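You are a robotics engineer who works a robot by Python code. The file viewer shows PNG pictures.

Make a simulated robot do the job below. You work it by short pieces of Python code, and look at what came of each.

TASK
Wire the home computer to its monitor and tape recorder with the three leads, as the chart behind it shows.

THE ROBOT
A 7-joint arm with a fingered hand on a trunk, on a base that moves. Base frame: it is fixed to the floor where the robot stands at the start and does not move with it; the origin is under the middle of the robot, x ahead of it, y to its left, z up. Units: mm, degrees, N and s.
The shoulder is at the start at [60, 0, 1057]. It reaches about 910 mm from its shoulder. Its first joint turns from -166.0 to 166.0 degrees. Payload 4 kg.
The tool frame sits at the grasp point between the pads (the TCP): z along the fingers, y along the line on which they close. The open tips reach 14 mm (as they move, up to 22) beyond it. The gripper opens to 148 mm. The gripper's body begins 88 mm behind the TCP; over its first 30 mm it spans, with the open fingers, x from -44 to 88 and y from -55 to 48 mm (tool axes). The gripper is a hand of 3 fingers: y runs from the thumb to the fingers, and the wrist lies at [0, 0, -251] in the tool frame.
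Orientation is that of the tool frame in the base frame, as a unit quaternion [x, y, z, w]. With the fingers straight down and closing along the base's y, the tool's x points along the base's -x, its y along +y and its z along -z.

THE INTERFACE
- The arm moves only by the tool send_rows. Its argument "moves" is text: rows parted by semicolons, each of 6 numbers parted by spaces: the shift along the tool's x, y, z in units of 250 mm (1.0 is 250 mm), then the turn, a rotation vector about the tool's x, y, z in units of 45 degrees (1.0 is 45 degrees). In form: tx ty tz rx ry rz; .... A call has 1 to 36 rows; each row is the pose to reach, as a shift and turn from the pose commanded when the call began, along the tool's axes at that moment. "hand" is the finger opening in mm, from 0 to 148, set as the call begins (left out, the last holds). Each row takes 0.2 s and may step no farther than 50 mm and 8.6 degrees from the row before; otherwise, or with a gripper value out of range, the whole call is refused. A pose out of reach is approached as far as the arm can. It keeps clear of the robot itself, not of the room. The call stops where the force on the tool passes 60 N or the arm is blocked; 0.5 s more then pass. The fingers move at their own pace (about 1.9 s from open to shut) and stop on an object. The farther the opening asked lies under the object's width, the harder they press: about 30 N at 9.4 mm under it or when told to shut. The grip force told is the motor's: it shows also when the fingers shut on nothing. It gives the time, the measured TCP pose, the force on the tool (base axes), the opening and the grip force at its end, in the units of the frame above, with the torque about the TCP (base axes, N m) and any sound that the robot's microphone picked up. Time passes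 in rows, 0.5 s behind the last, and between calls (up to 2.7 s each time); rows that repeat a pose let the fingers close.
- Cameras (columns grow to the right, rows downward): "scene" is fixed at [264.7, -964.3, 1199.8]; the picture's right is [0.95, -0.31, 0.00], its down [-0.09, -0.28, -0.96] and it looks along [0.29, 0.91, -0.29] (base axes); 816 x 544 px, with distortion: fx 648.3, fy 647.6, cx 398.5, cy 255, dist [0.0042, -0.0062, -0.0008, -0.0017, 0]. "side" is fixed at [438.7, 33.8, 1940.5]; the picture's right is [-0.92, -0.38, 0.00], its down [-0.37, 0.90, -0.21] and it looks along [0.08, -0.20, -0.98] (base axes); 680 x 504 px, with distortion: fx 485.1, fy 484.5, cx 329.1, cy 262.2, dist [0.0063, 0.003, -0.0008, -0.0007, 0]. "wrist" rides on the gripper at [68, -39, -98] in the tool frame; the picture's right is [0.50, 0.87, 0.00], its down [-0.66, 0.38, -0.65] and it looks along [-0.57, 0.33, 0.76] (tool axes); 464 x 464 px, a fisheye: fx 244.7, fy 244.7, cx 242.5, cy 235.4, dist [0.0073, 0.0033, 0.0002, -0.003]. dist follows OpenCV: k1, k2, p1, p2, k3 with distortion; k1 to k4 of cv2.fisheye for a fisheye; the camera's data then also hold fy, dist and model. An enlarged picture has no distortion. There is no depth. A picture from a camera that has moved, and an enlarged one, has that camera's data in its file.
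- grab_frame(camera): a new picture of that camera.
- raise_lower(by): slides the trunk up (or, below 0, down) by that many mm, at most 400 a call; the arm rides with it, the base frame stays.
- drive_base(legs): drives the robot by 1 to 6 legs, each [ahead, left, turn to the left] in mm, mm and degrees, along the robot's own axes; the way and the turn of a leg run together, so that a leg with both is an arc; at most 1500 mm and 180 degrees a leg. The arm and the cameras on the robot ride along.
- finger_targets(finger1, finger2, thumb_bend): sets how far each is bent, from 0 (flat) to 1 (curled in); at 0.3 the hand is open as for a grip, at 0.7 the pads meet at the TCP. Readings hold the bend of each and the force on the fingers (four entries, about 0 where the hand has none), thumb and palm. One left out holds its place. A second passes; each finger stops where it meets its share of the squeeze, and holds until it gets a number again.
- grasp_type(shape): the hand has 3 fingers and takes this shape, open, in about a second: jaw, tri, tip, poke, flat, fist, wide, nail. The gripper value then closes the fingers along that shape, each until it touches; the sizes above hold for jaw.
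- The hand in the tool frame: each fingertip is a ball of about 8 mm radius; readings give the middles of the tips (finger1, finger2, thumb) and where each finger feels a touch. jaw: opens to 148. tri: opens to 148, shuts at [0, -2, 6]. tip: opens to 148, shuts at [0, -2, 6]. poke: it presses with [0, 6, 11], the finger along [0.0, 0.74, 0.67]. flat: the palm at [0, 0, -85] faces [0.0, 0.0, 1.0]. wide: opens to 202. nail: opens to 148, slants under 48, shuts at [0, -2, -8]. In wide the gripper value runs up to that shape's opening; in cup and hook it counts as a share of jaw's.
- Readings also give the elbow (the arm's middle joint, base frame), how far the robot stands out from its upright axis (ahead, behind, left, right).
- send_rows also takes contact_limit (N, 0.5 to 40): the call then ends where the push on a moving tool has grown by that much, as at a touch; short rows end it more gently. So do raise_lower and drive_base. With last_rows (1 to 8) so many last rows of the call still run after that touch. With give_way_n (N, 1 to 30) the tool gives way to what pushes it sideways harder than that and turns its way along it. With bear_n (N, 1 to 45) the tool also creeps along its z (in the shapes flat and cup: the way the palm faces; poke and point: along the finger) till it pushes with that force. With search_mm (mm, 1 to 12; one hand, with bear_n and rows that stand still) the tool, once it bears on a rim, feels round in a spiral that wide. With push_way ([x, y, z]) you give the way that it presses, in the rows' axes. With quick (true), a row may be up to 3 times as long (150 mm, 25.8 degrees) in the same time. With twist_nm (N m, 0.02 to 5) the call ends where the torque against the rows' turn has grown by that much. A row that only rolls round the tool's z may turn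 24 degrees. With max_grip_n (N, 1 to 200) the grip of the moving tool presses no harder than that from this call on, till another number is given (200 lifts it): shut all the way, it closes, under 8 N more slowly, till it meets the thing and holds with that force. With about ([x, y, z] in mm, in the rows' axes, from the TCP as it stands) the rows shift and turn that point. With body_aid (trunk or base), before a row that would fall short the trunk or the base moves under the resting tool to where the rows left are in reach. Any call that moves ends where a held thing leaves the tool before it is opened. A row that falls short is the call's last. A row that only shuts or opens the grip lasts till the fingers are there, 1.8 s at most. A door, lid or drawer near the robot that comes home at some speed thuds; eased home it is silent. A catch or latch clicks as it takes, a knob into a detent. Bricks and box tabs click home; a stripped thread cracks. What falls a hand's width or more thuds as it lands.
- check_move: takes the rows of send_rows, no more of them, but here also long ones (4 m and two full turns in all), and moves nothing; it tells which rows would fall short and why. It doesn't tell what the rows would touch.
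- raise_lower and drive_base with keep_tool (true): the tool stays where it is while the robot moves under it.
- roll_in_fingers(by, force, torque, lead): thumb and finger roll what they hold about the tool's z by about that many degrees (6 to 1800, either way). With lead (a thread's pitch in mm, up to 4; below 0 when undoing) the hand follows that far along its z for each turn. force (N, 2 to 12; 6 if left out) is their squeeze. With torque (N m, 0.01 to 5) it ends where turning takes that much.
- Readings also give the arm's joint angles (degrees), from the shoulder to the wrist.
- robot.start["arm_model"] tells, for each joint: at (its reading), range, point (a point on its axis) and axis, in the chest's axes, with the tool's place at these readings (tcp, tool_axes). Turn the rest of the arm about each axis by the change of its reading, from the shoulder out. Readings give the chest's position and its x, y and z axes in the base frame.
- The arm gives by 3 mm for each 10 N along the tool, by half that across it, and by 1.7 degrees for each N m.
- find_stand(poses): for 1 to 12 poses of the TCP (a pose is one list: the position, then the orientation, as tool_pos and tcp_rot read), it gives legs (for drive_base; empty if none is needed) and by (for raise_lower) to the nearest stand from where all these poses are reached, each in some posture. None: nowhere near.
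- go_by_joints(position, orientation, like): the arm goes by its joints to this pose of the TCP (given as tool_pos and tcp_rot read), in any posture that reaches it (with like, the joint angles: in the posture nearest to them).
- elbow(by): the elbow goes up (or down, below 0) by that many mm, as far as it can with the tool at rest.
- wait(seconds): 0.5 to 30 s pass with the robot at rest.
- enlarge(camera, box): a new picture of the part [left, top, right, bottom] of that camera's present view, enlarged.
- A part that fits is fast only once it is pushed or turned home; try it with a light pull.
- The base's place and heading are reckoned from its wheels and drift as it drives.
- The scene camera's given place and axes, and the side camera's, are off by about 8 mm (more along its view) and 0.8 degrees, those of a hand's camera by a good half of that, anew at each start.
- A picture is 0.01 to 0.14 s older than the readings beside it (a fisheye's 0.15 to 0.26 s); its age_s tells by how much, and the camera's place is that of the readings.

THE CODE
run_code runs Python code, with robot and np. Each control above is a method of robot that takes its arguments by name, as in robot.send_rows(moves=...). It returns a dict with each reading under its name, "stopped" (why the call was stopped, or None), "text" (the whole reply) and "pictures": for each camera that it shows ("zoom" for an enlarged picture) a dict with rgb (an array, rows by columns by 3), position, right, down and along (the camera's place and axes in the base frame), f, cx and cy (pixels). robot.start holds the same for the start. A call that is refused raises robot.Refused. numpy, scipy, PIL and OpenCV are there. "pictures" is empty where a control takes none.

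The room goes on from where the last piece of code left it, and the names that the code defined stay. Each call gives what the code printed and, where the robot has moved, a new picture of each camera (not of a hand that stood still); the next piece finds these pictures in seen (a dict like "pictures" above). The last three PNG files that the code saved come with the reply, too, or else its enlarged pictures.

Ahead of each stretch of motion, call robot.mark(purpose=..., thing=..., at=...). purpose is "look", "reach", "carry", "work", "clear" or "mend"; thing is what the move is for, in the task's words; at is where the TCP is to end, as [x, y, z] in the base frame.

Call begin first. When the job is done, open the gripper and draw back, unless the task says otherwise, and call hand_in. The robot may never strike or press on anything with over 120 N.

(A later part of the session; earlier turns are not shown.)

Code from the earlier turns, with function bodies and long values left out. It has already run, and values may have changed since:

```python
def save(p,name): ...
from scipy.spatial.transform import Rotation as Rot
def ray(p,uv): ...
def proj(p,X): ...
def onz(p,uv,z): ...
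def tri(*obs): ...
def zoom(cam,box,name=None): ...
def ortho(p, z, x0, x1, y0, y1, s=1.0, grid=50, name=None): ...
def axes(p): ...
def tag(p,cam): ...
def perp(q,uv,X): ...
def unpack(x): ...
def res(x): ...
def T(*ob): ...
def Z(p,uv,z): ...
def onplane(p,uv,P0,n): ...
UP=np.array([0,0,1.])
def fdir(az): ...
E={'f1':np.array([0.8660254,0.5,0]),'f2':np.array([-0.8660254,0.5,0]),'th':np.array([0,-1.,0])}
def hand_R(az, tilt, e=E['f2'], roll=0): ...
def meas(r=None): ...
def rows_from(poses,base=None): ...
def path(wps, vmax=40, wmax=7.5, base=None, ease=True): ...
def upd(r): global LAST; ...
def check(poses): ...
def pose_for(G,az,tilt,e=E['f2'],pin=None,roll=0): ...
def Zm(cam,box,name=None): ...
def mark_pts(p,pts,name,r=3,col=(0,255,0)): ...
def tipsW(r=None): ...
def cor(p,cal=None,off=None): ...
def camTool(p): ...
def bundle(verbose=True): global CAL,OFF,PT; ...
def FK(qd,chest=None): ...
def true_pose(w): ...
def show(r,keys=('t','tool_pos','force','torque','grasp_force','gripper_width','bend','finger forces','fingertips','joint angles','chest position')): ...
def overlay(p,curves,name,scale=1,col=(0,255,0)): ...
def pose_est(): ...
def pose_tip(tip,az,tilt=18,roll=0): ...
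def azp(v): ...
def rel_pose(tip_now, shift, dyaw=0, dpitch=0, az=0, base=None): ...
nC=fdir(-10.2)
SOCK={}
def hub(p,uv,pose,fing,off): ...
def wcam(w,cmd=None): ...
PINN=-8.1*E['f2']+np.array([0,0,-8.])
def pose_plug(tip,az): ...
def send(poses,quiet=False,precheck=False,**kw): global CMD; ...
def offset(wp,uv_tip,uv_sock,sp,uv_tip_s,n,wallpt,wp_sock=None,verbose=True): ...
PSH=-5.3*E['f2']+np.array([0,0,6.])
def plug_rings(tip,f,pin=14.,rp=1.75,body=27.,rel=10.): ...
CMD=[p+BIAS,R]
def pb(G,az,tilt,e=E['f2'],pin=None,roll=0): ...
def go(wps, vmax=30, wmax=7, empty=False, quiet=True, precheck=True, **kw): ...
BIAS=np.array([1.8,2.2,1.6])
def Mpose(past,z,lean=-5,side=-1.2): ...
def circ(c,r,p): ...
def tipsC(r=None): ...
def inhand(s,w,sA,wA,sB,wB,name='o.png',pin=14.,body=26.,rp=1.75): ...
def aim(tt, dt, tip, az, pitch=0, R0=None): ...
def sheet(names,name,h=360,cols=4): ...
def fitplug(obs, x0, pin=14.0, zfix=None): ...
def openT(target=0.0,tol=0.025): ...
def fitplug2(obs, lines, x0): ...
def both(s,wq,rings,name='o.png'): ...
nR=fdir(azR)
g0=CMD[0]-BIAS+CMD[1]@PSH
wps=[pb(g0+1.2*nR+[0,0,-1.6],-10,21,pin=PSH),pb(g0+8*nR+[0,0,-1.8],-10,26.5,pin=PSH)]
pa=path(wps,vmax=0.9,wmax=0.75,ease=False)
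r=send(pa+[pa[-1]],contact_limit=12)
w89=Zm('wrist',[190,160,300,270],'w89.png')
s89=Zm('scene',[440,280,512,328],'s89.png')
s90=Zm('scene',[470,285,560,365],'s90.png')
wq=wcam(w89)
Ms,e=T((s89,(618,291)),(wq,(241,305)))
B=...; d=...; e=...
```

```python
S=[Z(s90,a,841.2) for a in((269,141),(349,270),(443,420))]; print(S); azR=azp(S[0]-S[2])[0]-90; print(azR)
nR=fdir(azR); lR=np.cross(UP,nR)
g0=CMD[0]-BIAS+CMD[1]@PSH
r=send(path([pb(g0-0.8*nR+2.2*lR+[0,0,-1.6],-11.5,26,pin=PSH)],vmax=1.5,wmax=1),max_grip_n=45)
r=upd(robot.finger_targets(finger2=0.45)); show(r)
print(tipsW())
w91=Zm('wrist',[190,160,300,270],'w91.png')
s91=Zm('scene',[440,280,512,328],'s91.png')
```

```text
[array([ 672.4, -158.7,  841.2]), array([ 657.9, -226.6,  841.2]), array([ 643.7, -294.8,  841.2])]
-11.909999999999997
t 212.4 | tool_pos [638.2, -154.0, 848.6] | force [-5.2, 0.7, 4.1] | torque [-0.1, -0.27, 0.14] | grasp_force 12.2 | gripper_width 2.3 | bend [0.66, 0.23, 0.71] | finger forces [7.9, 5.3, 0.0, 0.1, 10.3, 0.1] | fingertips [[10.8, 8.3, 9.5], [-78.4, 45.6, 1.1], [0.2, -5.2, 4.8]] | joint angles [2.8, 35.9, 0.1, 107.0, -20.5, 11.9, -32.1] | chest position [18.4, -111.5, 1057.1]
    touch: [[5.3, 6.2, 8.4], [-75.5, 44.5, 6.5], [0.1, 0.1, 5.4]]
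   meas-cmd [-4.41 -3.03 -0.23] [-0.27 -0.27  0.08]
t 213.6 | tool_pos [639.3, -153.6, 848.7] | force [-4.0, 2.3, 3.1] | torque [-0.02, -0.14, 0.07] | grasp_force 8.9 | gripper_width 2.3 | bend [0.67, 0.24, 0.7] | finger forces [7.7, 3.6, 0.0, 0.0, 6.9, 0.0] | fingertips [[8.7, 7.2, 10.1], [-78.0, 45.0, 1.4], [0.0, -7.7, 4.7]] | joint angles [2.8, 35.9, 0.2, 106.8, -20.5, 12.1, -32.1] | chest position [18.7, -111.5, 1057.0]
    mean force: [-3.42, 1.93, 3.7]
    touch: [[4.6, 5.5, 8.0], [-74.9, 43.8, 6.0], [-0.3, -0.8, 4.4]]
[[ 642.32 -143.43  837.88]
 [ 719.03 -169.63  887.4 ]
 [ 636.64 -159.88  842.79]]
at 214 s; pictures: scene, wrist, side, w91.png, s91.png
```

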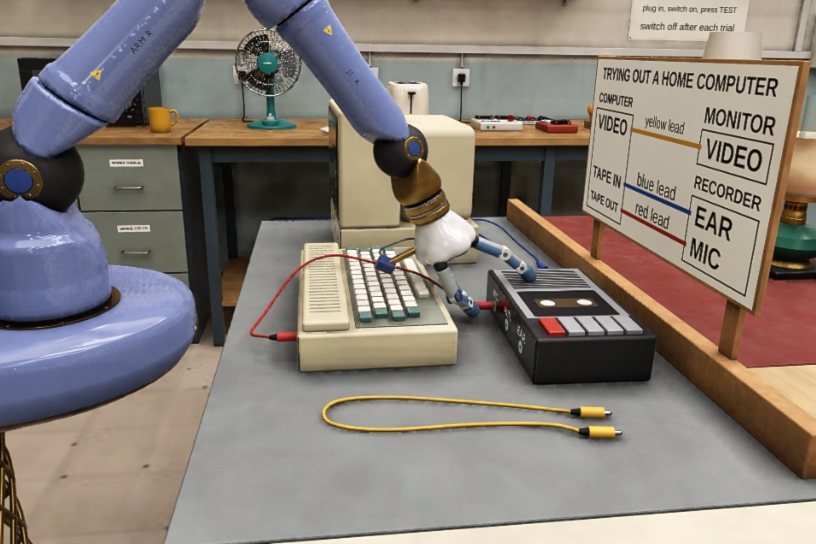

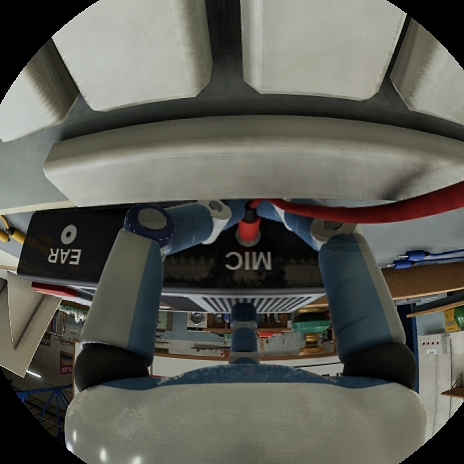

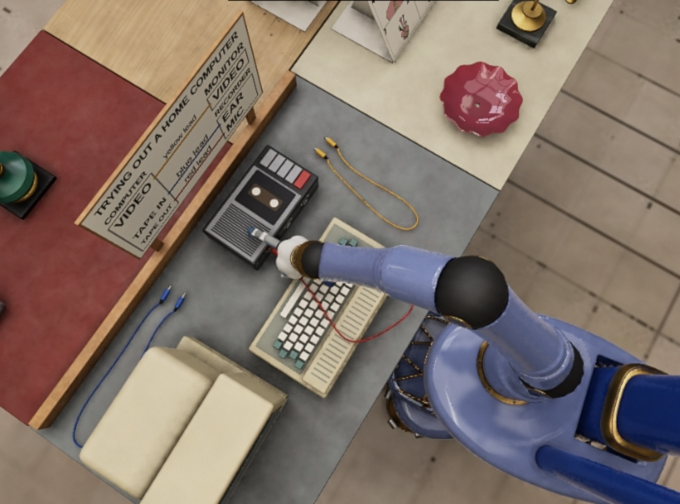

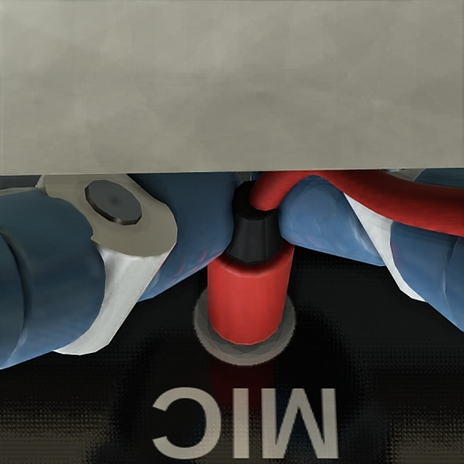

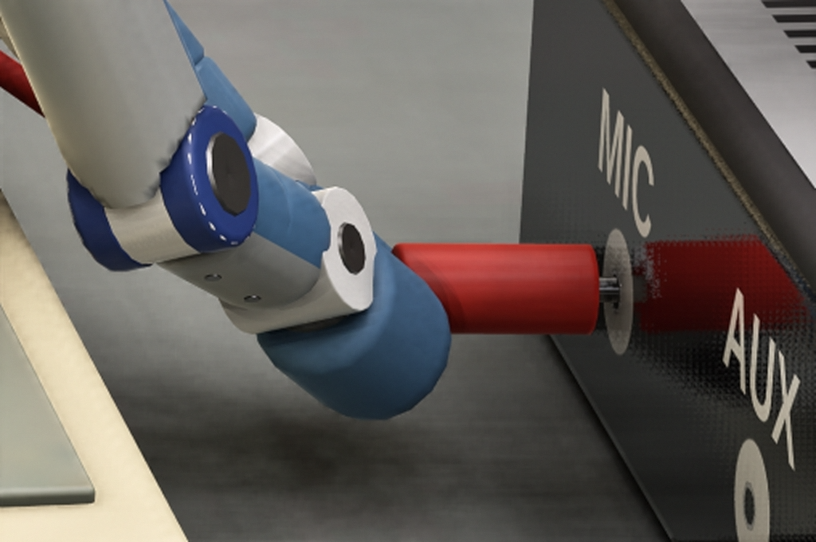

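```python
r=upd(robot.wait(seconds=0.5)); show(r)
print(r['text'])
```

```text
t 214.1 | tool_pos [639.5, -153.6, 848.7] | force [-3.9, 0.8, 3.2] | torque [-0.04, -0.13, 0.09] | grasp_force 8.6 | gripper_width 2.4 | bend [0.67, 0.24, 0.7] | finger forces [7.2, 3.4, 0.0, 0.1, 6.4, 0.0] | fingertips [[9.9, 7.2, 9.0], [-76.8, 45.3, 1.1], [0.6, -8.3, 5.8]] | joint angles [2.8, 36.0, 0.2, 106.7, -20.4, 12.2, -32.1] | chest position [18.7, -111.5, 1057.0]
    mean force: [-3.41, 1.2, 3.22]
    touch: [[5.3, 5.1, 7.8], [-75.2, 42.4, 6.0], [-0.5, -2.4, 5.4]]
t: 214.1
tool_pos: [639.5, -153.6, 848.7]
tcp_rot: [0.344, 0.911, 0.035, 0.224]
force: [-3.9, 0.8, 3.2]
mean force: [-3.41, 1.2, 3.22]
torque: [-0.04, -0.13, 0.09]
gripper_width: 2.4
grasp_force: 8.6
shape: fingers
bend: [0.67, 0.24, 0.7]
finger forces: [7.2, 3.4, 0.0, 0.1, 6.4, 0.0]
fingertips: [[9.9, 7.2, 9.0], [-76.8, 45.3, 1.1], [0.6, -8.3, 5.8]]
touch: [[5.3, 5.1, 7.8], [-75.2, 42.4, 6.0], [-0.5, -2.4, 5.4]]
joint angles: [2.8, 36.0, 0.2, 106.7, -20.4, 12.2, -32.1]
elbow: [308.3, -119.6, 1309.3]
trunk travel left (down, up): [-493.0, 97.0]
robot x, y, heading: [17.3, -108.5, 0.1]
stands out: [711.0, 325.0, 321.0, 322.0]
chest position: [18.7, -111.5, 1057.0]
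chest axes: [[1.0, 0.0031, 0.0004], [-0.0031, 1.0, -0.0002], [-0.0004, 0.0002, 1.0]]
at 214 s; pictures: scene, wrist, side
```

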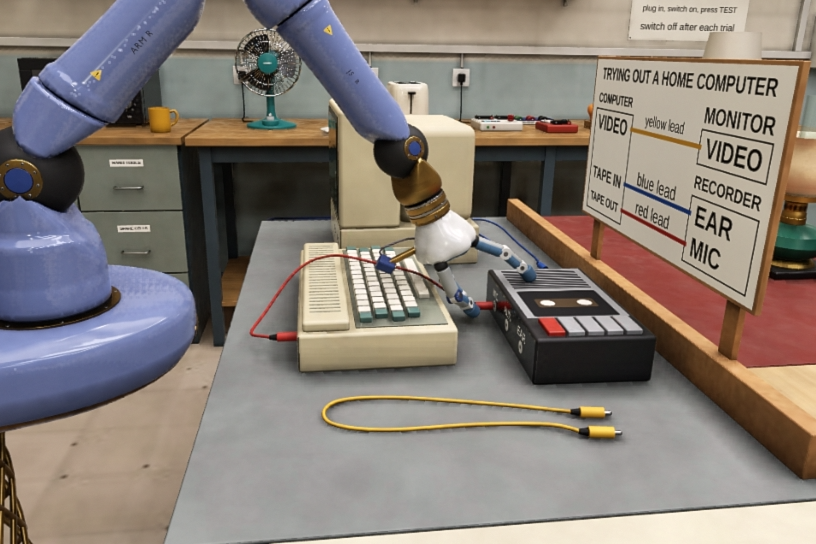

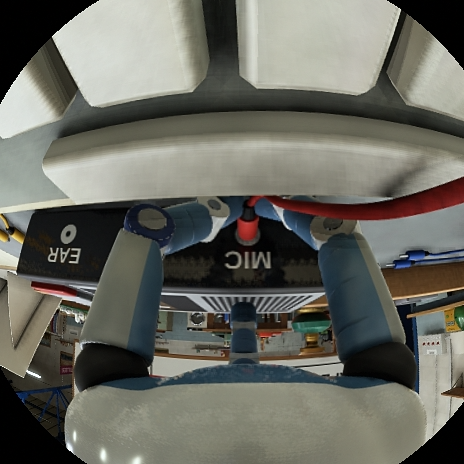

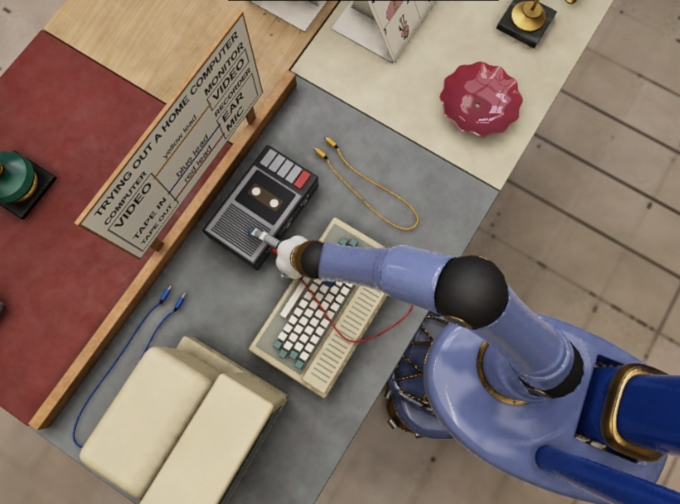

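```python
Ms=np.array([672.4,-158.8,841.2])
Gr=Ms-(4.4+30.3)*nR; print(Gr, CMD[0]-BIAS+CMD[1]@PSH)
robot.mark(purpose='mend',thing='recorder, held for the red plug',at=list(np.round(pose_for(Gr,azR,22,pin=PSH)[0],1)))
r=upd(robot.finger_targets(finger1=0.635,thumb_bend=0.635,finger2=0.26)); show(r)
wps=[pb(Gr+1*nR+[0,0,6],azR,27.5,pin=PSH),pb(Gr+9*nR+[0,0,6],azR,27.5,pin=PSH),pb(Gr+10*nR+[0,0,3.3],azR,26.7,pin=PSH),pb(Gr+[0,0,0.3],azR,21.9,pin=PSH)]
pa=path(wps,vmax=2.6,wmax=1.2); print(len(pa))
r=send(pa,contact_limit=14)
print(tipsW())
w92=Zm('wrist',[190,150,300,260],'w92.png')
s92=Zm('scene',[430,240,565,330],'s92.png')
```

```text
[ 638.45 -151.64  841.2 ] [ 638.72 -152.74  839.52]
t 215.4 | tool_pos [640.6, -152.9, 850.2] | force [-0.2, 0.4, 3.6] | torque [-0.12, -0.28, 0.0] | grasp_force 2.0 | gripper_width 18.4 | bend [0.64, 0.24, 0.63] | finger forces [0.0, 3.8, 0.1, 0.0, 0.0, 0.0] | fingertips [[14.4, 10.2, 8.8], [-76.8, 44.2, 1.8], [-0.6, -21.0, 6.3]] | joint angles [2.5, 35.9, -0.2, 106.9, -20.5, 11.6, -31.8] | chest position [19.4, -112.0, 1057.5]
    mean force: [-1.74, 0.81, 4.82]
    touch: [-, [-75.1, 43.4, 7.1], -]
15
t 218.6 | tool_pos [642.9, -153.1, 851.2] | force [2.6, 0.4, 6.8] | torque [-0.11, -0.54, 0.05] | grasp_force 3.3 | gripper_width 20.6 | bend [0.63, 0.2, 0.63] | finger forces [0.0, 7.0, 0.0, 0.0, 0.0, 0.1] | fingertips [[18.2, 9.7, 6.2], [-79.9, 46.5, 0.7], [-0.6, -21.0, 6.3]] | joint angles [5.9, 36.9, 4.1, 102.8, -18.9, 18.7, -34.6] | chest position [19.3, -112.2, 1057.6]
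    touch: [-, [-78.4, 45.8, 5.5], -]
   meas-cmd [ 0.03 -3.11  0.56] [-0.45 -1.03  0.37]
[[ 638.93 -134.47  841.16]
 [ 726.64 -169.73  886.67]
 [ 632.6  -169.91  841.58]]
at 219 s; pictures: scene, wrist, side, w92.png, s92.png
```

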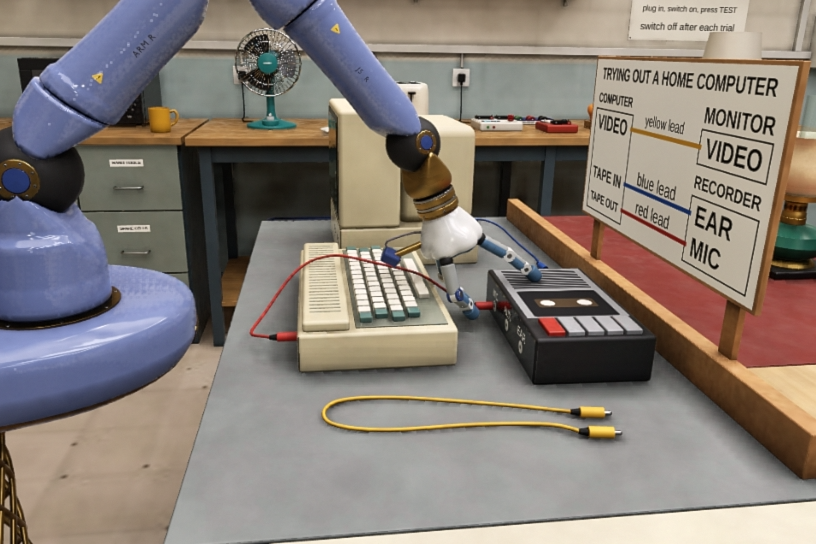

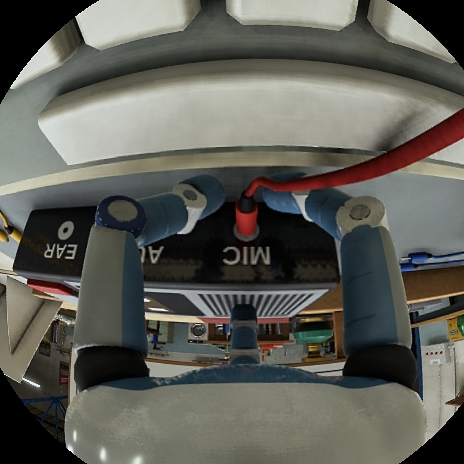

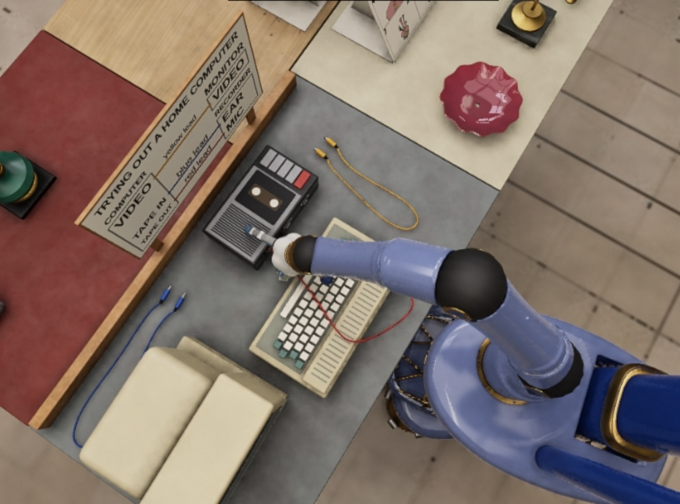

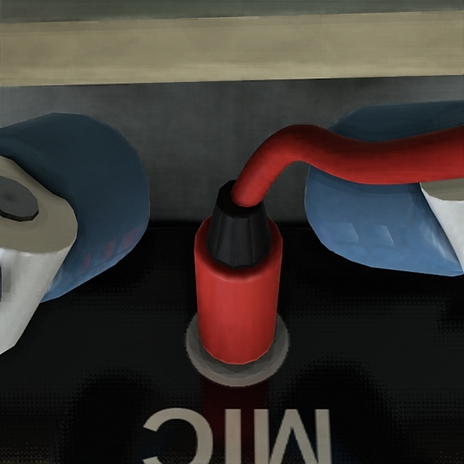

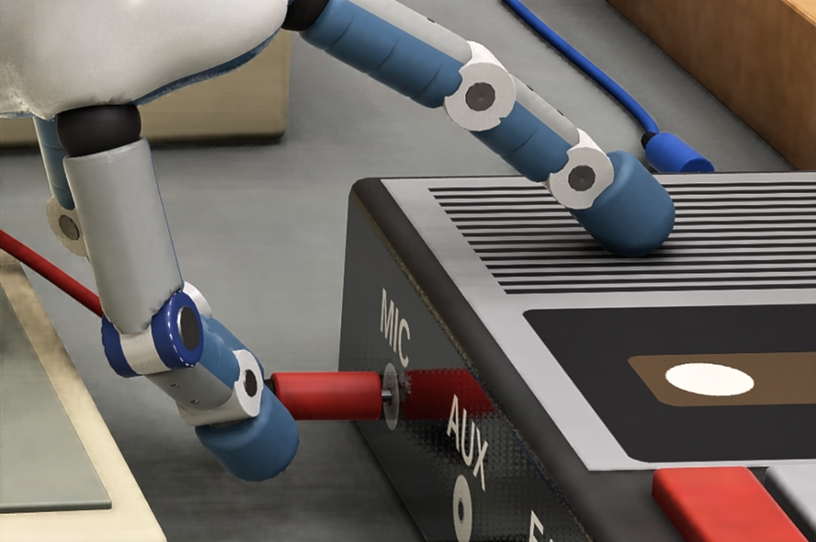

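```python
Gq=Gr-2.6*nR+1.2*lR+np.array([0,0,0.1])
r=send(path([pb(Gq,azR,20.0,pin=PSH)],vmax=1.5,wmax=0.8),contact_limit=8)
robot.mark(purpose='work',thing='red lead plug into recorder MIC',at=list(np.round(CMD[0]-BIAS+8*nR,1)))
r=upd(robot.finger_targets(finger1=0.71,thumb_bend=0.70)); show(r)
print(tipsW())
w93=Zm('wrist',[190,150,300,260],'w93.png')
s93=Zm('scene',[440,280,512,328],'s93.png')
```

```text
t 220.0 | tool_pos [641.6, -151.3, 853.9] | force [2.0, -1.1, 10.4] | torque [-0.18, -0.71, -0.02] | grasp_force 4.6 | gripper_width 20.6 | bend [0.63, 0.2, 0.63] | finger forces [0.0, 9.2, 0.0, 0.1, 0.0, 0.0] | fingertips [[18.2, 9.7, 6.2], [-81.8, 46.1, 0.9], [-0.6, -21.0, 6.3]] | joint angles [6.4, 37.1, 5.1, 101.4, -18.2, 21.3, -35.0] | chest position [19.1, -112.2, 1057.6]
    touch: [-, [-80.1, 44.6, 5.8], -]
   meas-cmd [ 0.78 -2.97  3.55] [-0.55 -1.34  0.01]
t 221.1 | tool_pos [639.1, -149.8, 854.3] | force [-1.4, -0.2, 8.7] | torque [-0.12, -0.59, 0.03] | grasp_force 16.4 | gripper_width 2.2 | bend [0.68, 0.19, 0.7] | finger forces [12.9, 8.7, 0.0, 0.1, 11.5, 0.0] | fingertips [[8.3, 7.5, 7.3], [-81.8, 45.5, 0.0], [-0.6, -7.7, 5.6]] | joint angles [6.6, 37.1, 5.3, 101.4, -18.1, 21.8, -35.2] | chest position [19.1, -111.6, 1057.2]
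    mean force: [0.15, -0.85, 9.33]
    touch: [[5.0, 2.4, 9.0], [-81.2, 45.0, 5.0], [2.5, -4.3, 8.2]]
[[ 640.72 -139.29  846.21]
 [ 724.26 -169.13  887.99]
 [ 636.59 -156.42  847.9 ]]
at 221 s; pictures: scene, wrist, side, w93.png, s93.png
```

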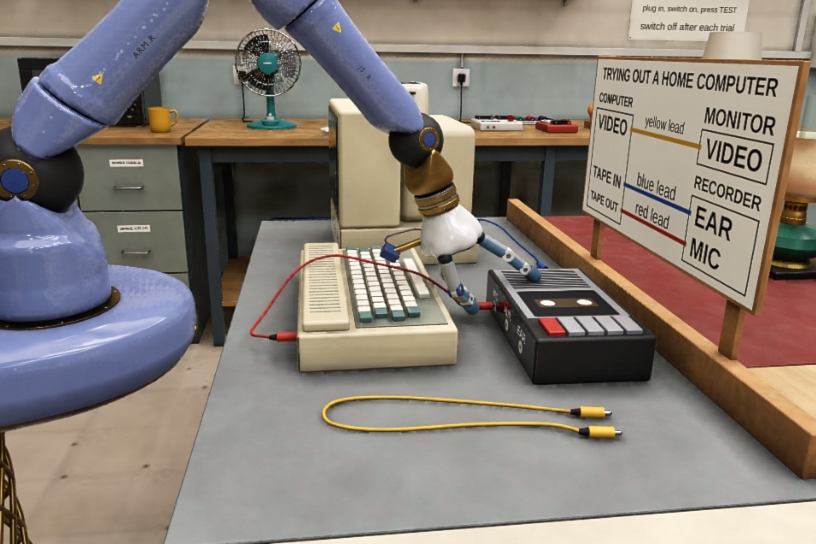

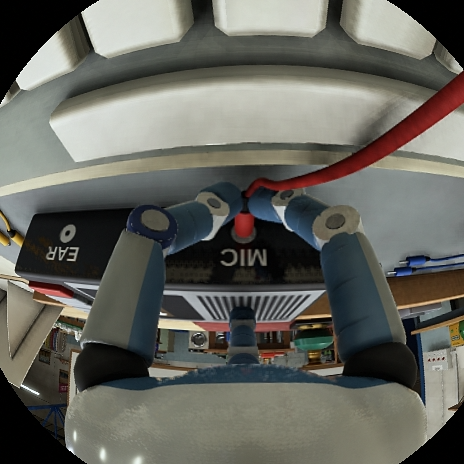

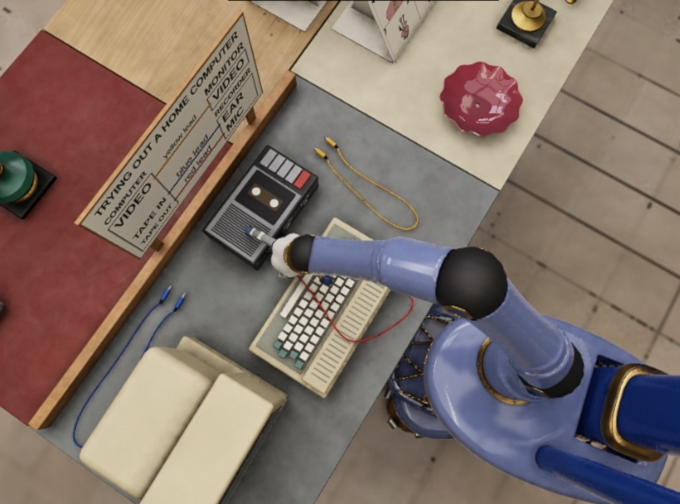

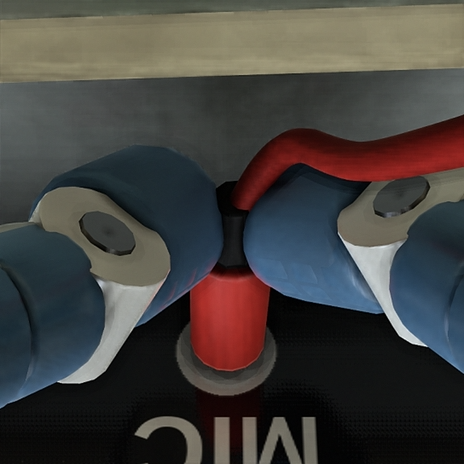

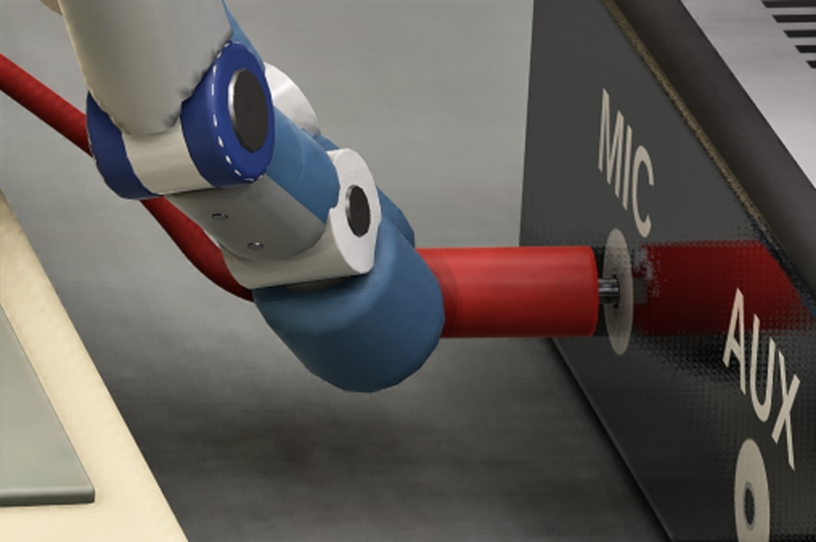

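```python
wps=[pb(Gq+4.5*nR+[0,0,-0.3],azR,21.5,pin=PSH),pb(Gq+10*nR+0.3*lR+[0,0,-0.3],azR,24.5,pin=PSH)]
pa=path(wps,vmax=2.1,wmax=1.2,ease=False); print(len(pa))
r=send(pa+[pa[-1]],contact_limit=14)
print(tipsW())
w94=Zm('wrist',[190,160,300,270],'w94.png')
s94=Zm('scene',[440,280,512,328],'s94.png')
```

```text
5
t 222.8 | tool_pos [647.3, -151.2, 853.1] | force [-3.9, 1.2, 8.1] | torque [-0.08, -0.38, -0.09] | grasp_force 9.1 | gripper_width 4.4 | bend [0.68, 0.24, 0.7] | finger forces [5.3, 5.9, 0.1, 0.1, 5.9, 0.2] | fingertips [[10.2, 5.0, 6.3], [-78.0, 42.9, 4.0], [0.1, -12.1, 9.0]] | joint angles [3.8, 36.8, 1.8, 103.7, -19.9, 15.5, -32.7] | chest position [19.1, -111.5, 1057.2]
    touch: [[6.5, 0.9, 8.3], [-76.4, 41.4, 8.9], [0.0, -6.2, 10.4]]
    heard: snap
   meas-cmd [-2.78 -1.22  2.84] [-0.42 -0.54  0.18]
[[ 646.21 -141.39  844.66]
 [ 727.53 -169.56  887.26]
 [ 643.47 -161.11  842.4 ]]
at 223 s; pictures: scene, wrist, side, w94.png, s94.png
```

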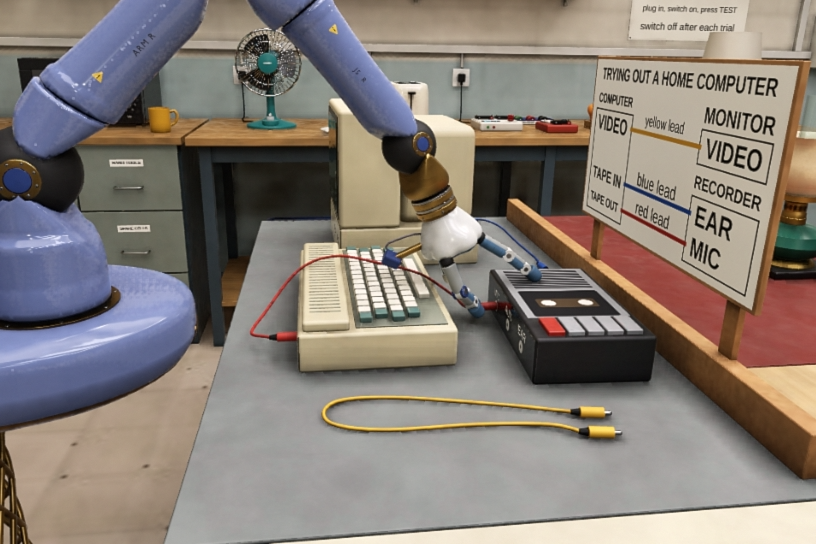

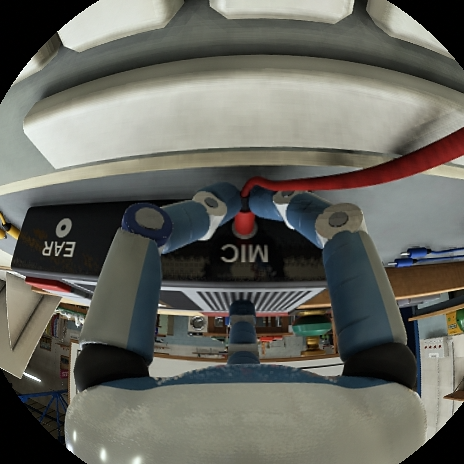

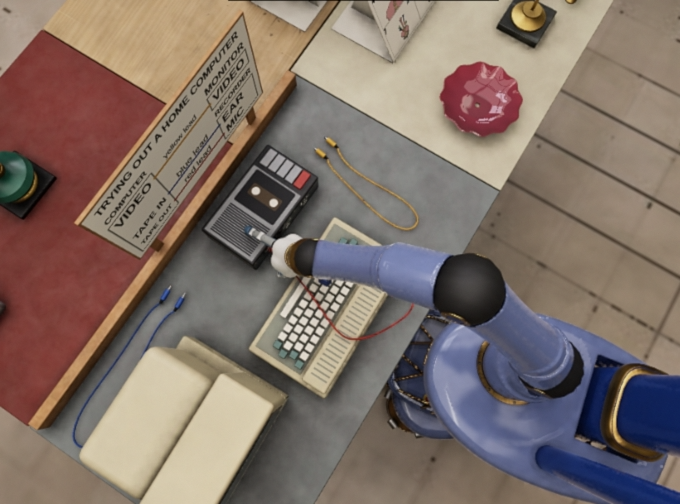

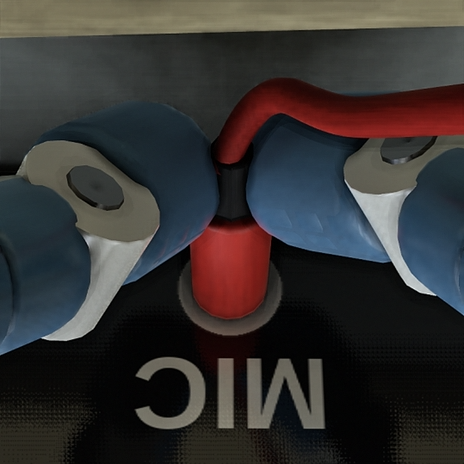

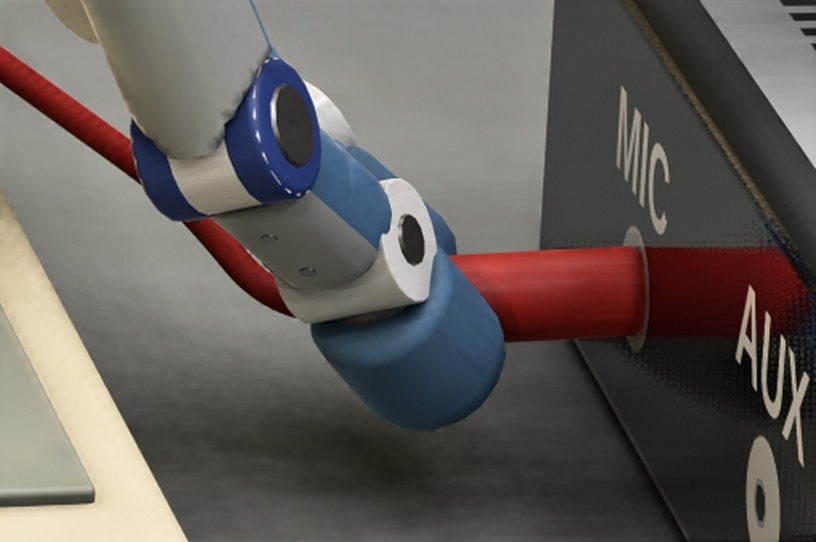

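```python
g0=CMD[0]-BIAS+CMD[1]@PSH
wp=pb(g0-5.0*nR+[0,0,2.6],azR,28.3,pin=PSH)
pa=path([wp],vmax=2,wmax=1.3,ease=False)
r=send(pa+[wp]*2,contact_limit=14)
s95=Zm('scene',[440,280,512,328],'s95.png')
```

```text
t 225.0 | tool_pos [644.0, -149.5, 856.5] | force [0.5, -0.2, 4.3] | torque [0.01, -0.15, -0.02] | grasp_force 5.8 | gripper_width 0.0 | bend [0.7, 0.31, 0.69] | finger forces [5.0, 2.3, 0.1, 0.0, 3.7, 0.0] | fingertips [[6.8, 3.7, 5.7], [-70.1, 37.6, 8.5], [-0.7, -7.4, 5.2]] | joint angles [-0.7, 35.0, -3.4, 108.5, -21.1, 8.3, -29.5] | chest position [19.2, -110.3, 1058.2]
    mean force: [0.02, 2.74, 6.3]
    touch: [[7.2, -1.9, 12.3], [-68.2, 36.4, 14.1], [2.9, -4.9, 10.3]]
    stopped in row 6: the held thing left the tool; the commanded pose is now the measured one
   meas-cmd [-1.8 -2.2 -1.6] [0. 0. 0.]
at 225 s; pictures: scene, wrist, side, s95.png
```

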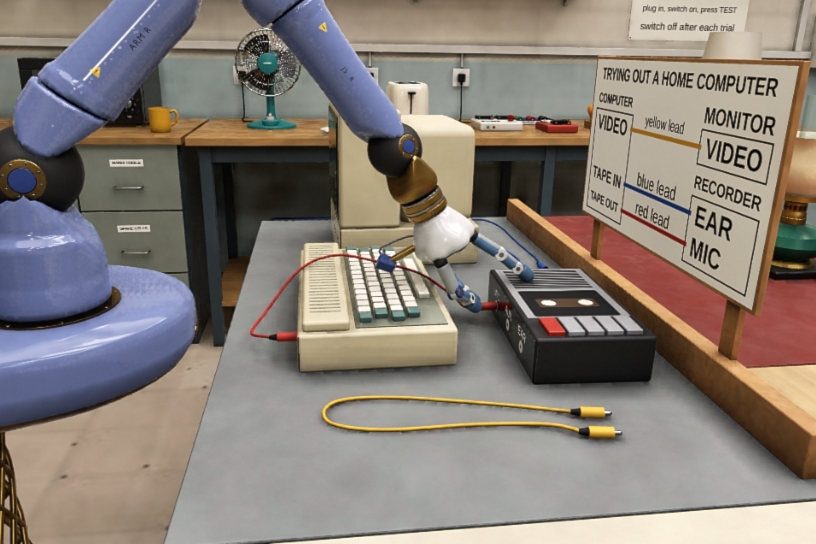

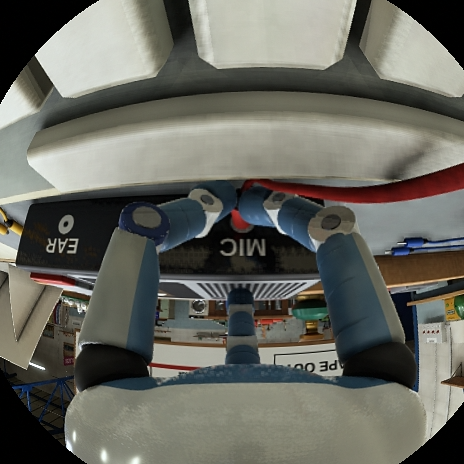

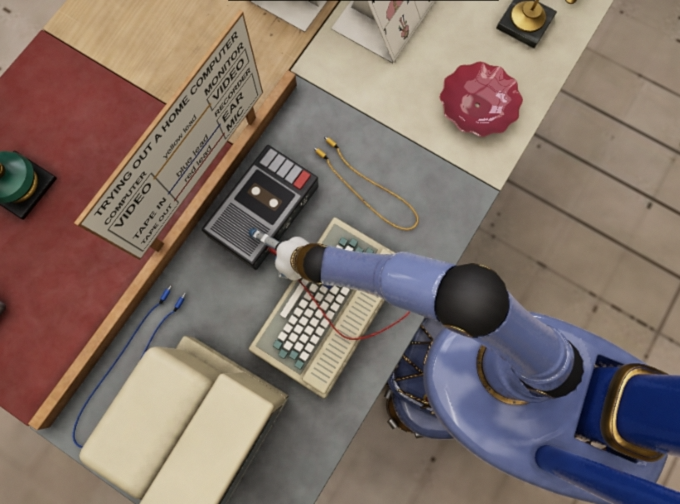

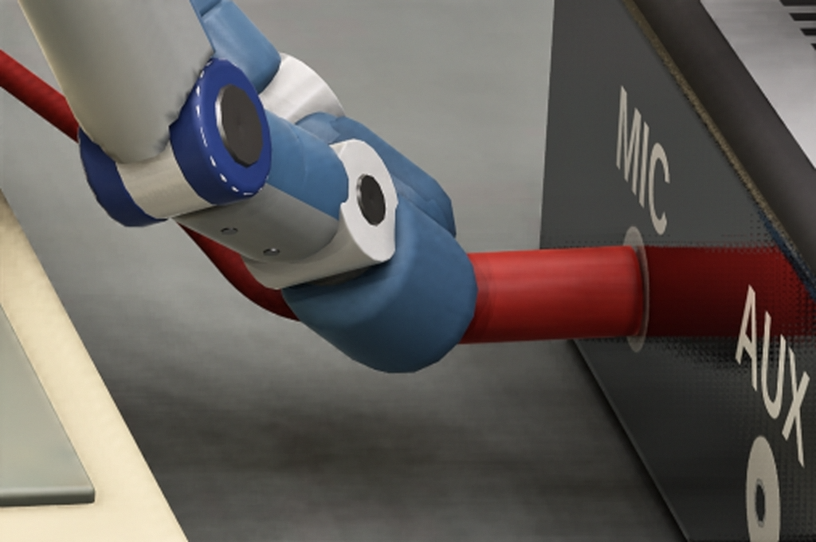

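```python
g0=CMD[0]-BIAS+CMD[1]@PSH
robot.mark(purpose='clear',thing='red lead plug',at=list(np.round(pose_for(g0+[0,-25,105],-16,24,pin=PSH)[0],1)))
r=upd(robot.finger_targets(finger1=0.635,thumb_bend=0.635,finger2=0.22)); show(r)
r=go([pb(g0+[3,0,22],azR,27,pin=PSH),pb(g0+[5,-6,70],-13,25,pin=PSH),pb(g0+[5,-60,125],-17,24,pin=PSH)],vmax=22,wmax=4,empty=True); show(r)
s96=Zm('scene',[440,270,560,350],'s96.png')
s97=Zm('scene',[550,392,640,452],'s97.png')
c97=Zm('side',[300,125,360,175],'c97.png')
```

```text
t 226.1 | tool_pos [644.5, -149.3, 854.9] | force [0.0, 0.0, -0.5] | torque [-0.02, -0.01, 0.01] | grasp_force 0.0 | gripper_width 22.3 | bend [0.63, 0.22, 0.63] | finger forces [0.0, 0.0, 0.0, 0.1, 0.0, 0.1] | fingertips [[18.8, 11.7, 5.2], [-80.0, 44.9, 0.5], [-0.7, -21.3, 5.7]] | joint angles [-0.5, 35.2, -3.1, 108.3, -21.0, 8.6, -29.6] | chest position [19.5, -110.2, 1058.2]
    mean force: [-0.33, -0.22, 0.89]
t 228.2 | tool_pos [650.3, -210.4, 978.9] | force [0.1, 0.2, -0.2] | torque [0.01, 0.01, 0.0] | grasp_force 0.0 | gripper_width 22.3 | bend [0.63, 0.22, 0.63] | finger forces [0.0, 0.0, 0.1, 0.0, 0.0, 0.0] | fingertips [[18.8, 11.7, 5.2], [-78.8, 45.2, 2.2], [-0.7, -21.3, 5.7]] | joint angles [15.1, 26.7, 8.5, 94.3, -12.1, 36.2, -42.9] | chest position [19.5, -110.3, 1058.2]
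at 228 s; pictures: scene, wrist, side, s96.png, s97.png, c97.png
```

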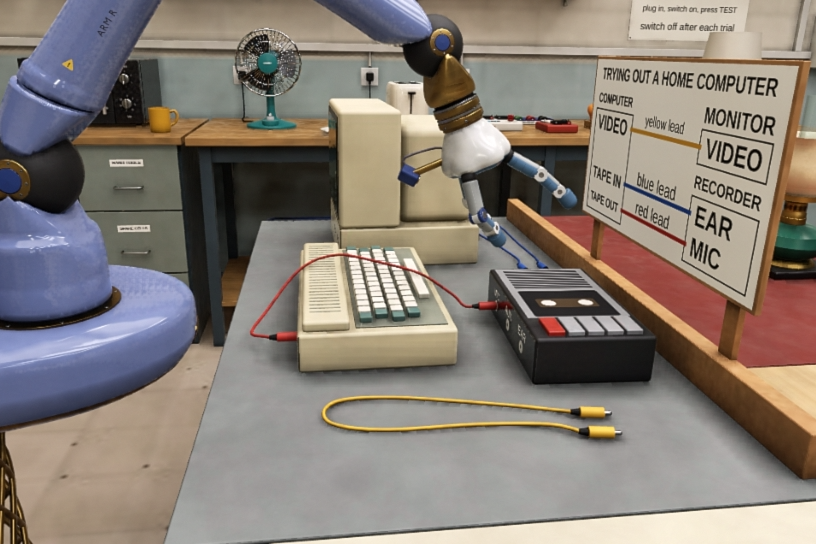

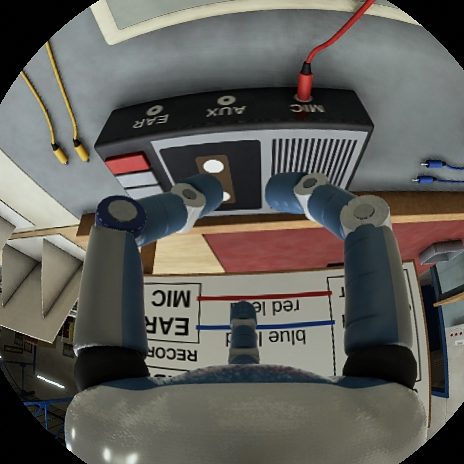

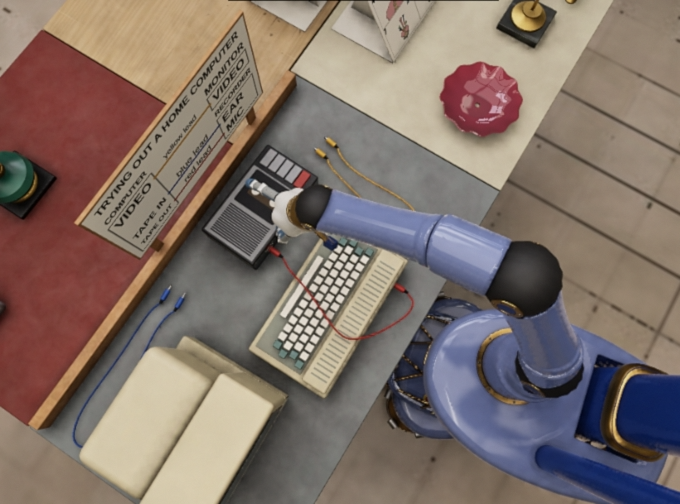

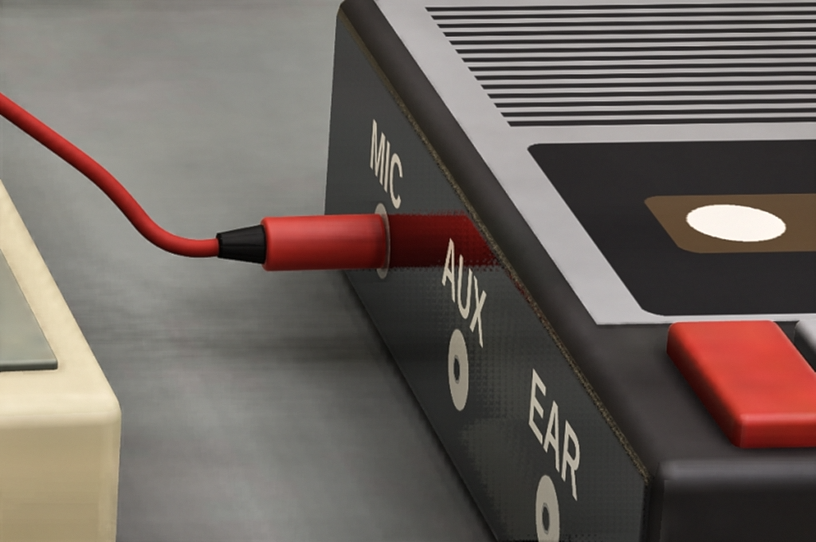

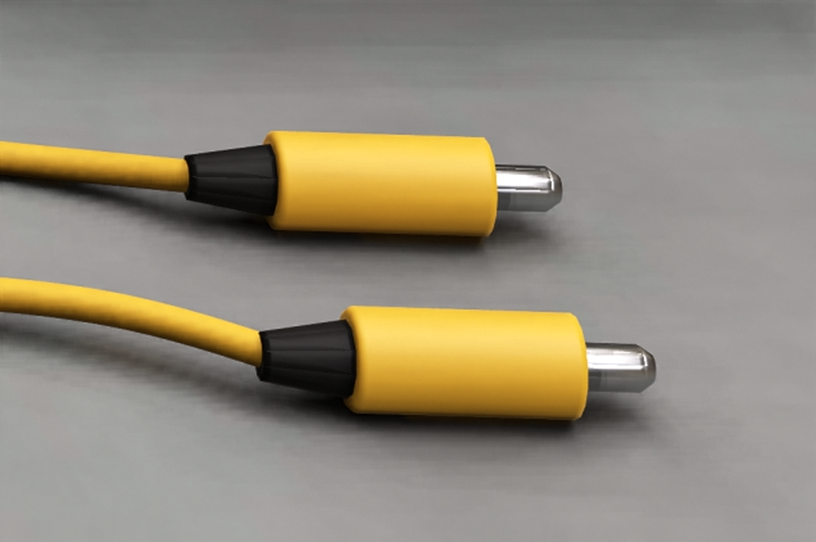

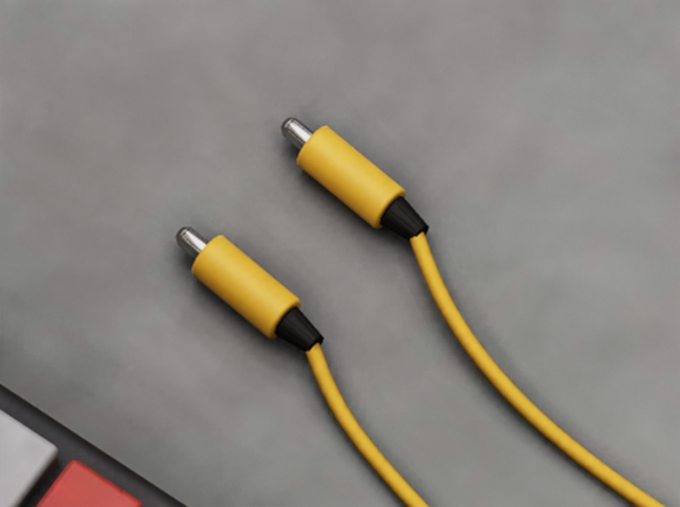

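```python
Y1,dY1,e=fitplug2([(s97,(656,369),0),(s97,(260,356),44),(c97,(285,121),0),(c97,(421,232),44)],[],[667,-479,826,-20,0]); print(Y1,azp(dY1),e)
Y2,dY2,e=fitplug2([(s97,(563,190),0),(s97,(187,177),44),(c97,(180,230),0),(c97,(315,343),44)],[],[680,-443,826,-20,0]); print(Y2,azp(dY2),e)
print('rel',(Y2-Y1)@dY1,(Y2-Y1)@np.cross(UP,dY1))
print(T((s97,(578,366)),(c97,(313,146))),T((s97,(350,360)),(c97,(392,210))))
def P7(pose): return list(np.round(pose[0],1))+list(np.round(Rot.from_matrix(pose[1]).as_quat(),4))
Gy=Y1-dY1*28; Gy[2]=829
V=np.array(SOCK['VID']); print(V)
poses=[pose_for(Gy,-20,24,pin=PINN),pose_for(V-45*nC+[0,0,3],-4,24,pin=PINN),pose_for(V-18*nC+[0,0,3],-4,24,pin=PINN),pose_for(V-50*nC+[0,0,80],-4,24,pin=PINN)]
print(robot.find_stand(poses=[P7(p) for p in poses])['text'])
mon=[pose_for([480,265,851],-7,62,e=E['f1'],pin=-8.1*E['f1']+[0,0,-8]),pose_for([450,265,900],-7,62,e=E['f1'],pin=-8.1*E['f1']+[0,0,-8])]
print(robot.find_stand(poses=[P7(p) for p in poses+mon])['text'])
```

```text
[ 666.79 -479.16  826.29] (np.float64(-19.62), np.float64(0.67)) [-0.1  0.2  0.2  0.9 -0.5  0.1 -0.7  0.1 -0.2 -0.   0.2 -0.1]
[ 679.73 -442.67  826.14] (np.float64(-20.04), np.float64(0.71)) [-0.2  0.3  0.1  0.9 -0.5  0.1 -0.6  0.  -0.2 -0.1  0.2 -0.1]
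rel -0.059573076257074045 38.71457680678779
(array([ 658.8, -476. ,  825.8]), array([0.1, 0.1])) (array([ 634.2, -467.4,  825.7]), array([0.1, 0.1]))
[416.62  49.86 842.61]
legs: [[0.0, -75.0, 0.0]]
by: 0.0
legs: [[0.0, -75.0, 0.0]]
by: 0.0
at 228 s; pictures: scene, wrist, side
```

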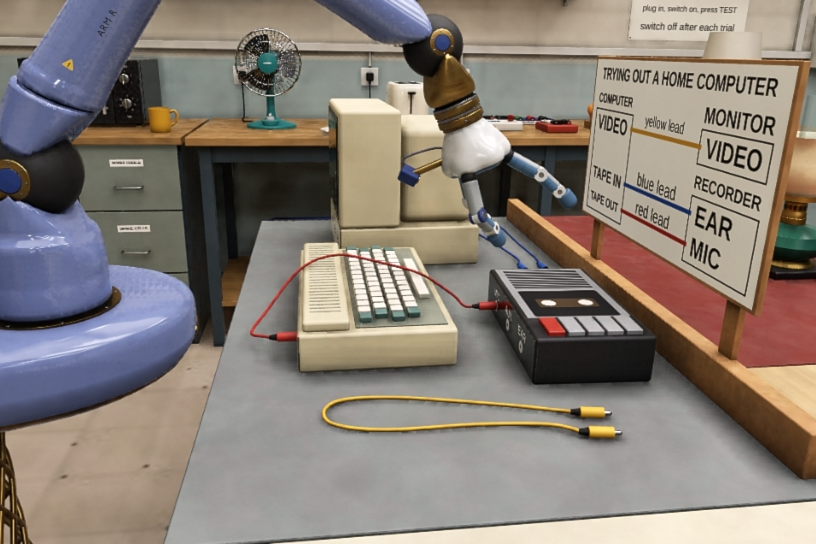

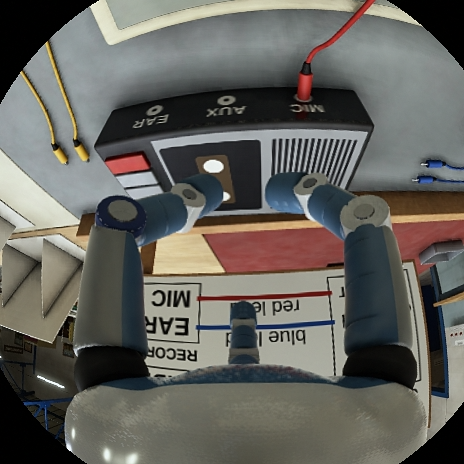

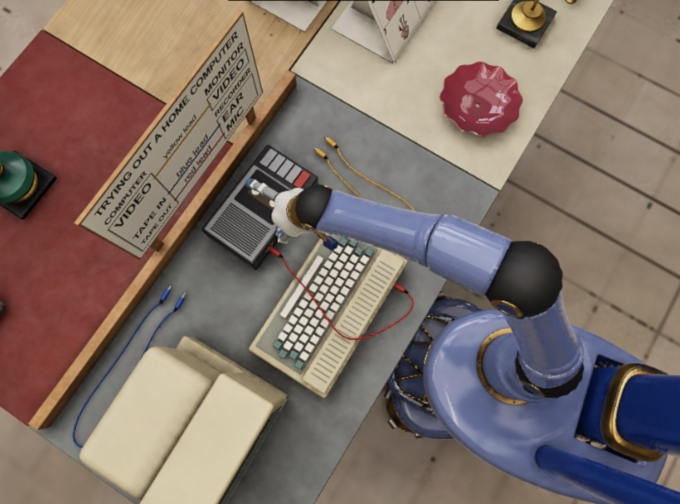

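```python
def chk(wps,dz=0,dxy=(0,0)):
    w=[(p+np.array([dxy[0],dxy[1],dz])+BIAS,R) for p,R in wps]
    t=robot.check_move(moves=rows_from(w))['text']; return t[:420]
seq=[pose_for(Gy+[0,0,60],-20,24,pin=PINN),pose_for(Gy,-20,24,pin=PINN),pose_for(Gy+[0,0,100],-20,24,pin=PINN),pose_for([500,-200,940],-12,24,pin=PINN),pose_for(V-50*nC+[0,0,90],-4,24,pin=PINN),pose_for(V-45*nC+[0,0,3],-4,24,pin=PINN),pose_for(V-18*nC+[0,0,3],-4,24,pin=PINN)]
for dz in(0,80,120,160): print(dz,chk(seq,dz))
PINN1=-8.1*E['f1']+np.array([0,0,-8.]); PINNT=-8.1*E['th']+np.array([0,0,-8.])
for nm,pn in(('f1',PINN1),('th',PINNT)):
    seq2=[pose_for([620,-440,900],-60,24,e=E[nm],pin=pn),pose_for([620,-440,829],-60,24,e=E[nm],pin=pn),pose_for([620,-440,930],-60,24,e=E[nm],pin=pn),pose_for([500,-100,950],-25,45,e=E[nm],pin=pn),pose_for([430,150,930],-7,62,e=E[nm],pin=pn),pose_for([450,268,851],-7,62,e=E[nm],pin=pn),pose_for([497,263,851],-7,62,e=E[nm],pin=pn)]
    for dz in(0,120): print(nm,dz,chk(seq2,dz))
```

```text
0 every row is in reach
fingertips at the last pose, as now bent (base frame): [[402.0, 71.0, 833.0], [493.0, 45.0, 876.0], [400.0, 34.0, 832.0]]
80 every row is in reach
fingertips at the last pose, as now bent (base frame): [[402.0, 71.0, 913.0], [493.0, 45.0, 956.0], [401.0, 34.0, 912.0]]
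120 every row is in reach
fingertips at the last pose, as now bent (base frame): [[403.0, 71.0, 953.0], [493.0, 45.0, 996.0], [401.0, 34.0, 952.0]]
160 every row is in reach
fingertips at the last pose, as now bent (base frame): [[403.0, 71.0, 993.0], [493.0, 45.0, 1036.0], [401.0, 34.0, 992.0]]
f1 0 every row is in reach
fingertips at the last pose, as now bent (base frame): [[521.0, 259.0, 871.0], [477.0, 186.0, 813.0], [509.0, 279.0, 842.0]]
f1 120 would fall short: row 6 (row 6: the arm would meet the robot's body; short by 112.0 mm and 0.0 degrees; another posture of the arm reaches the last pose; with body_aid the robot looks for a place from which the rows are in reach)
fingertips at the last pose, as now bent (base frame): [[522.0, 259.0, 991.0], [478.0, 186.0, 933.0], [510.0, 279.0, 962.0]]
th 0 every row is in reach
fingertips at the last pose, as now bent (base frame): [[503.0, 242.0, 842.0], [497.0, 342.0, 813.0], [522.0, 259.0, 870.0]]
th 120 every row is in reach
fingertips at the last pose, as now bent (base frame): [[504.0, 242.0, 962.0], [497.0, 342.0, 933.0], [522.0, 259.0, 990.0]]
at 228 s; pictures: scene, wrist, side
```

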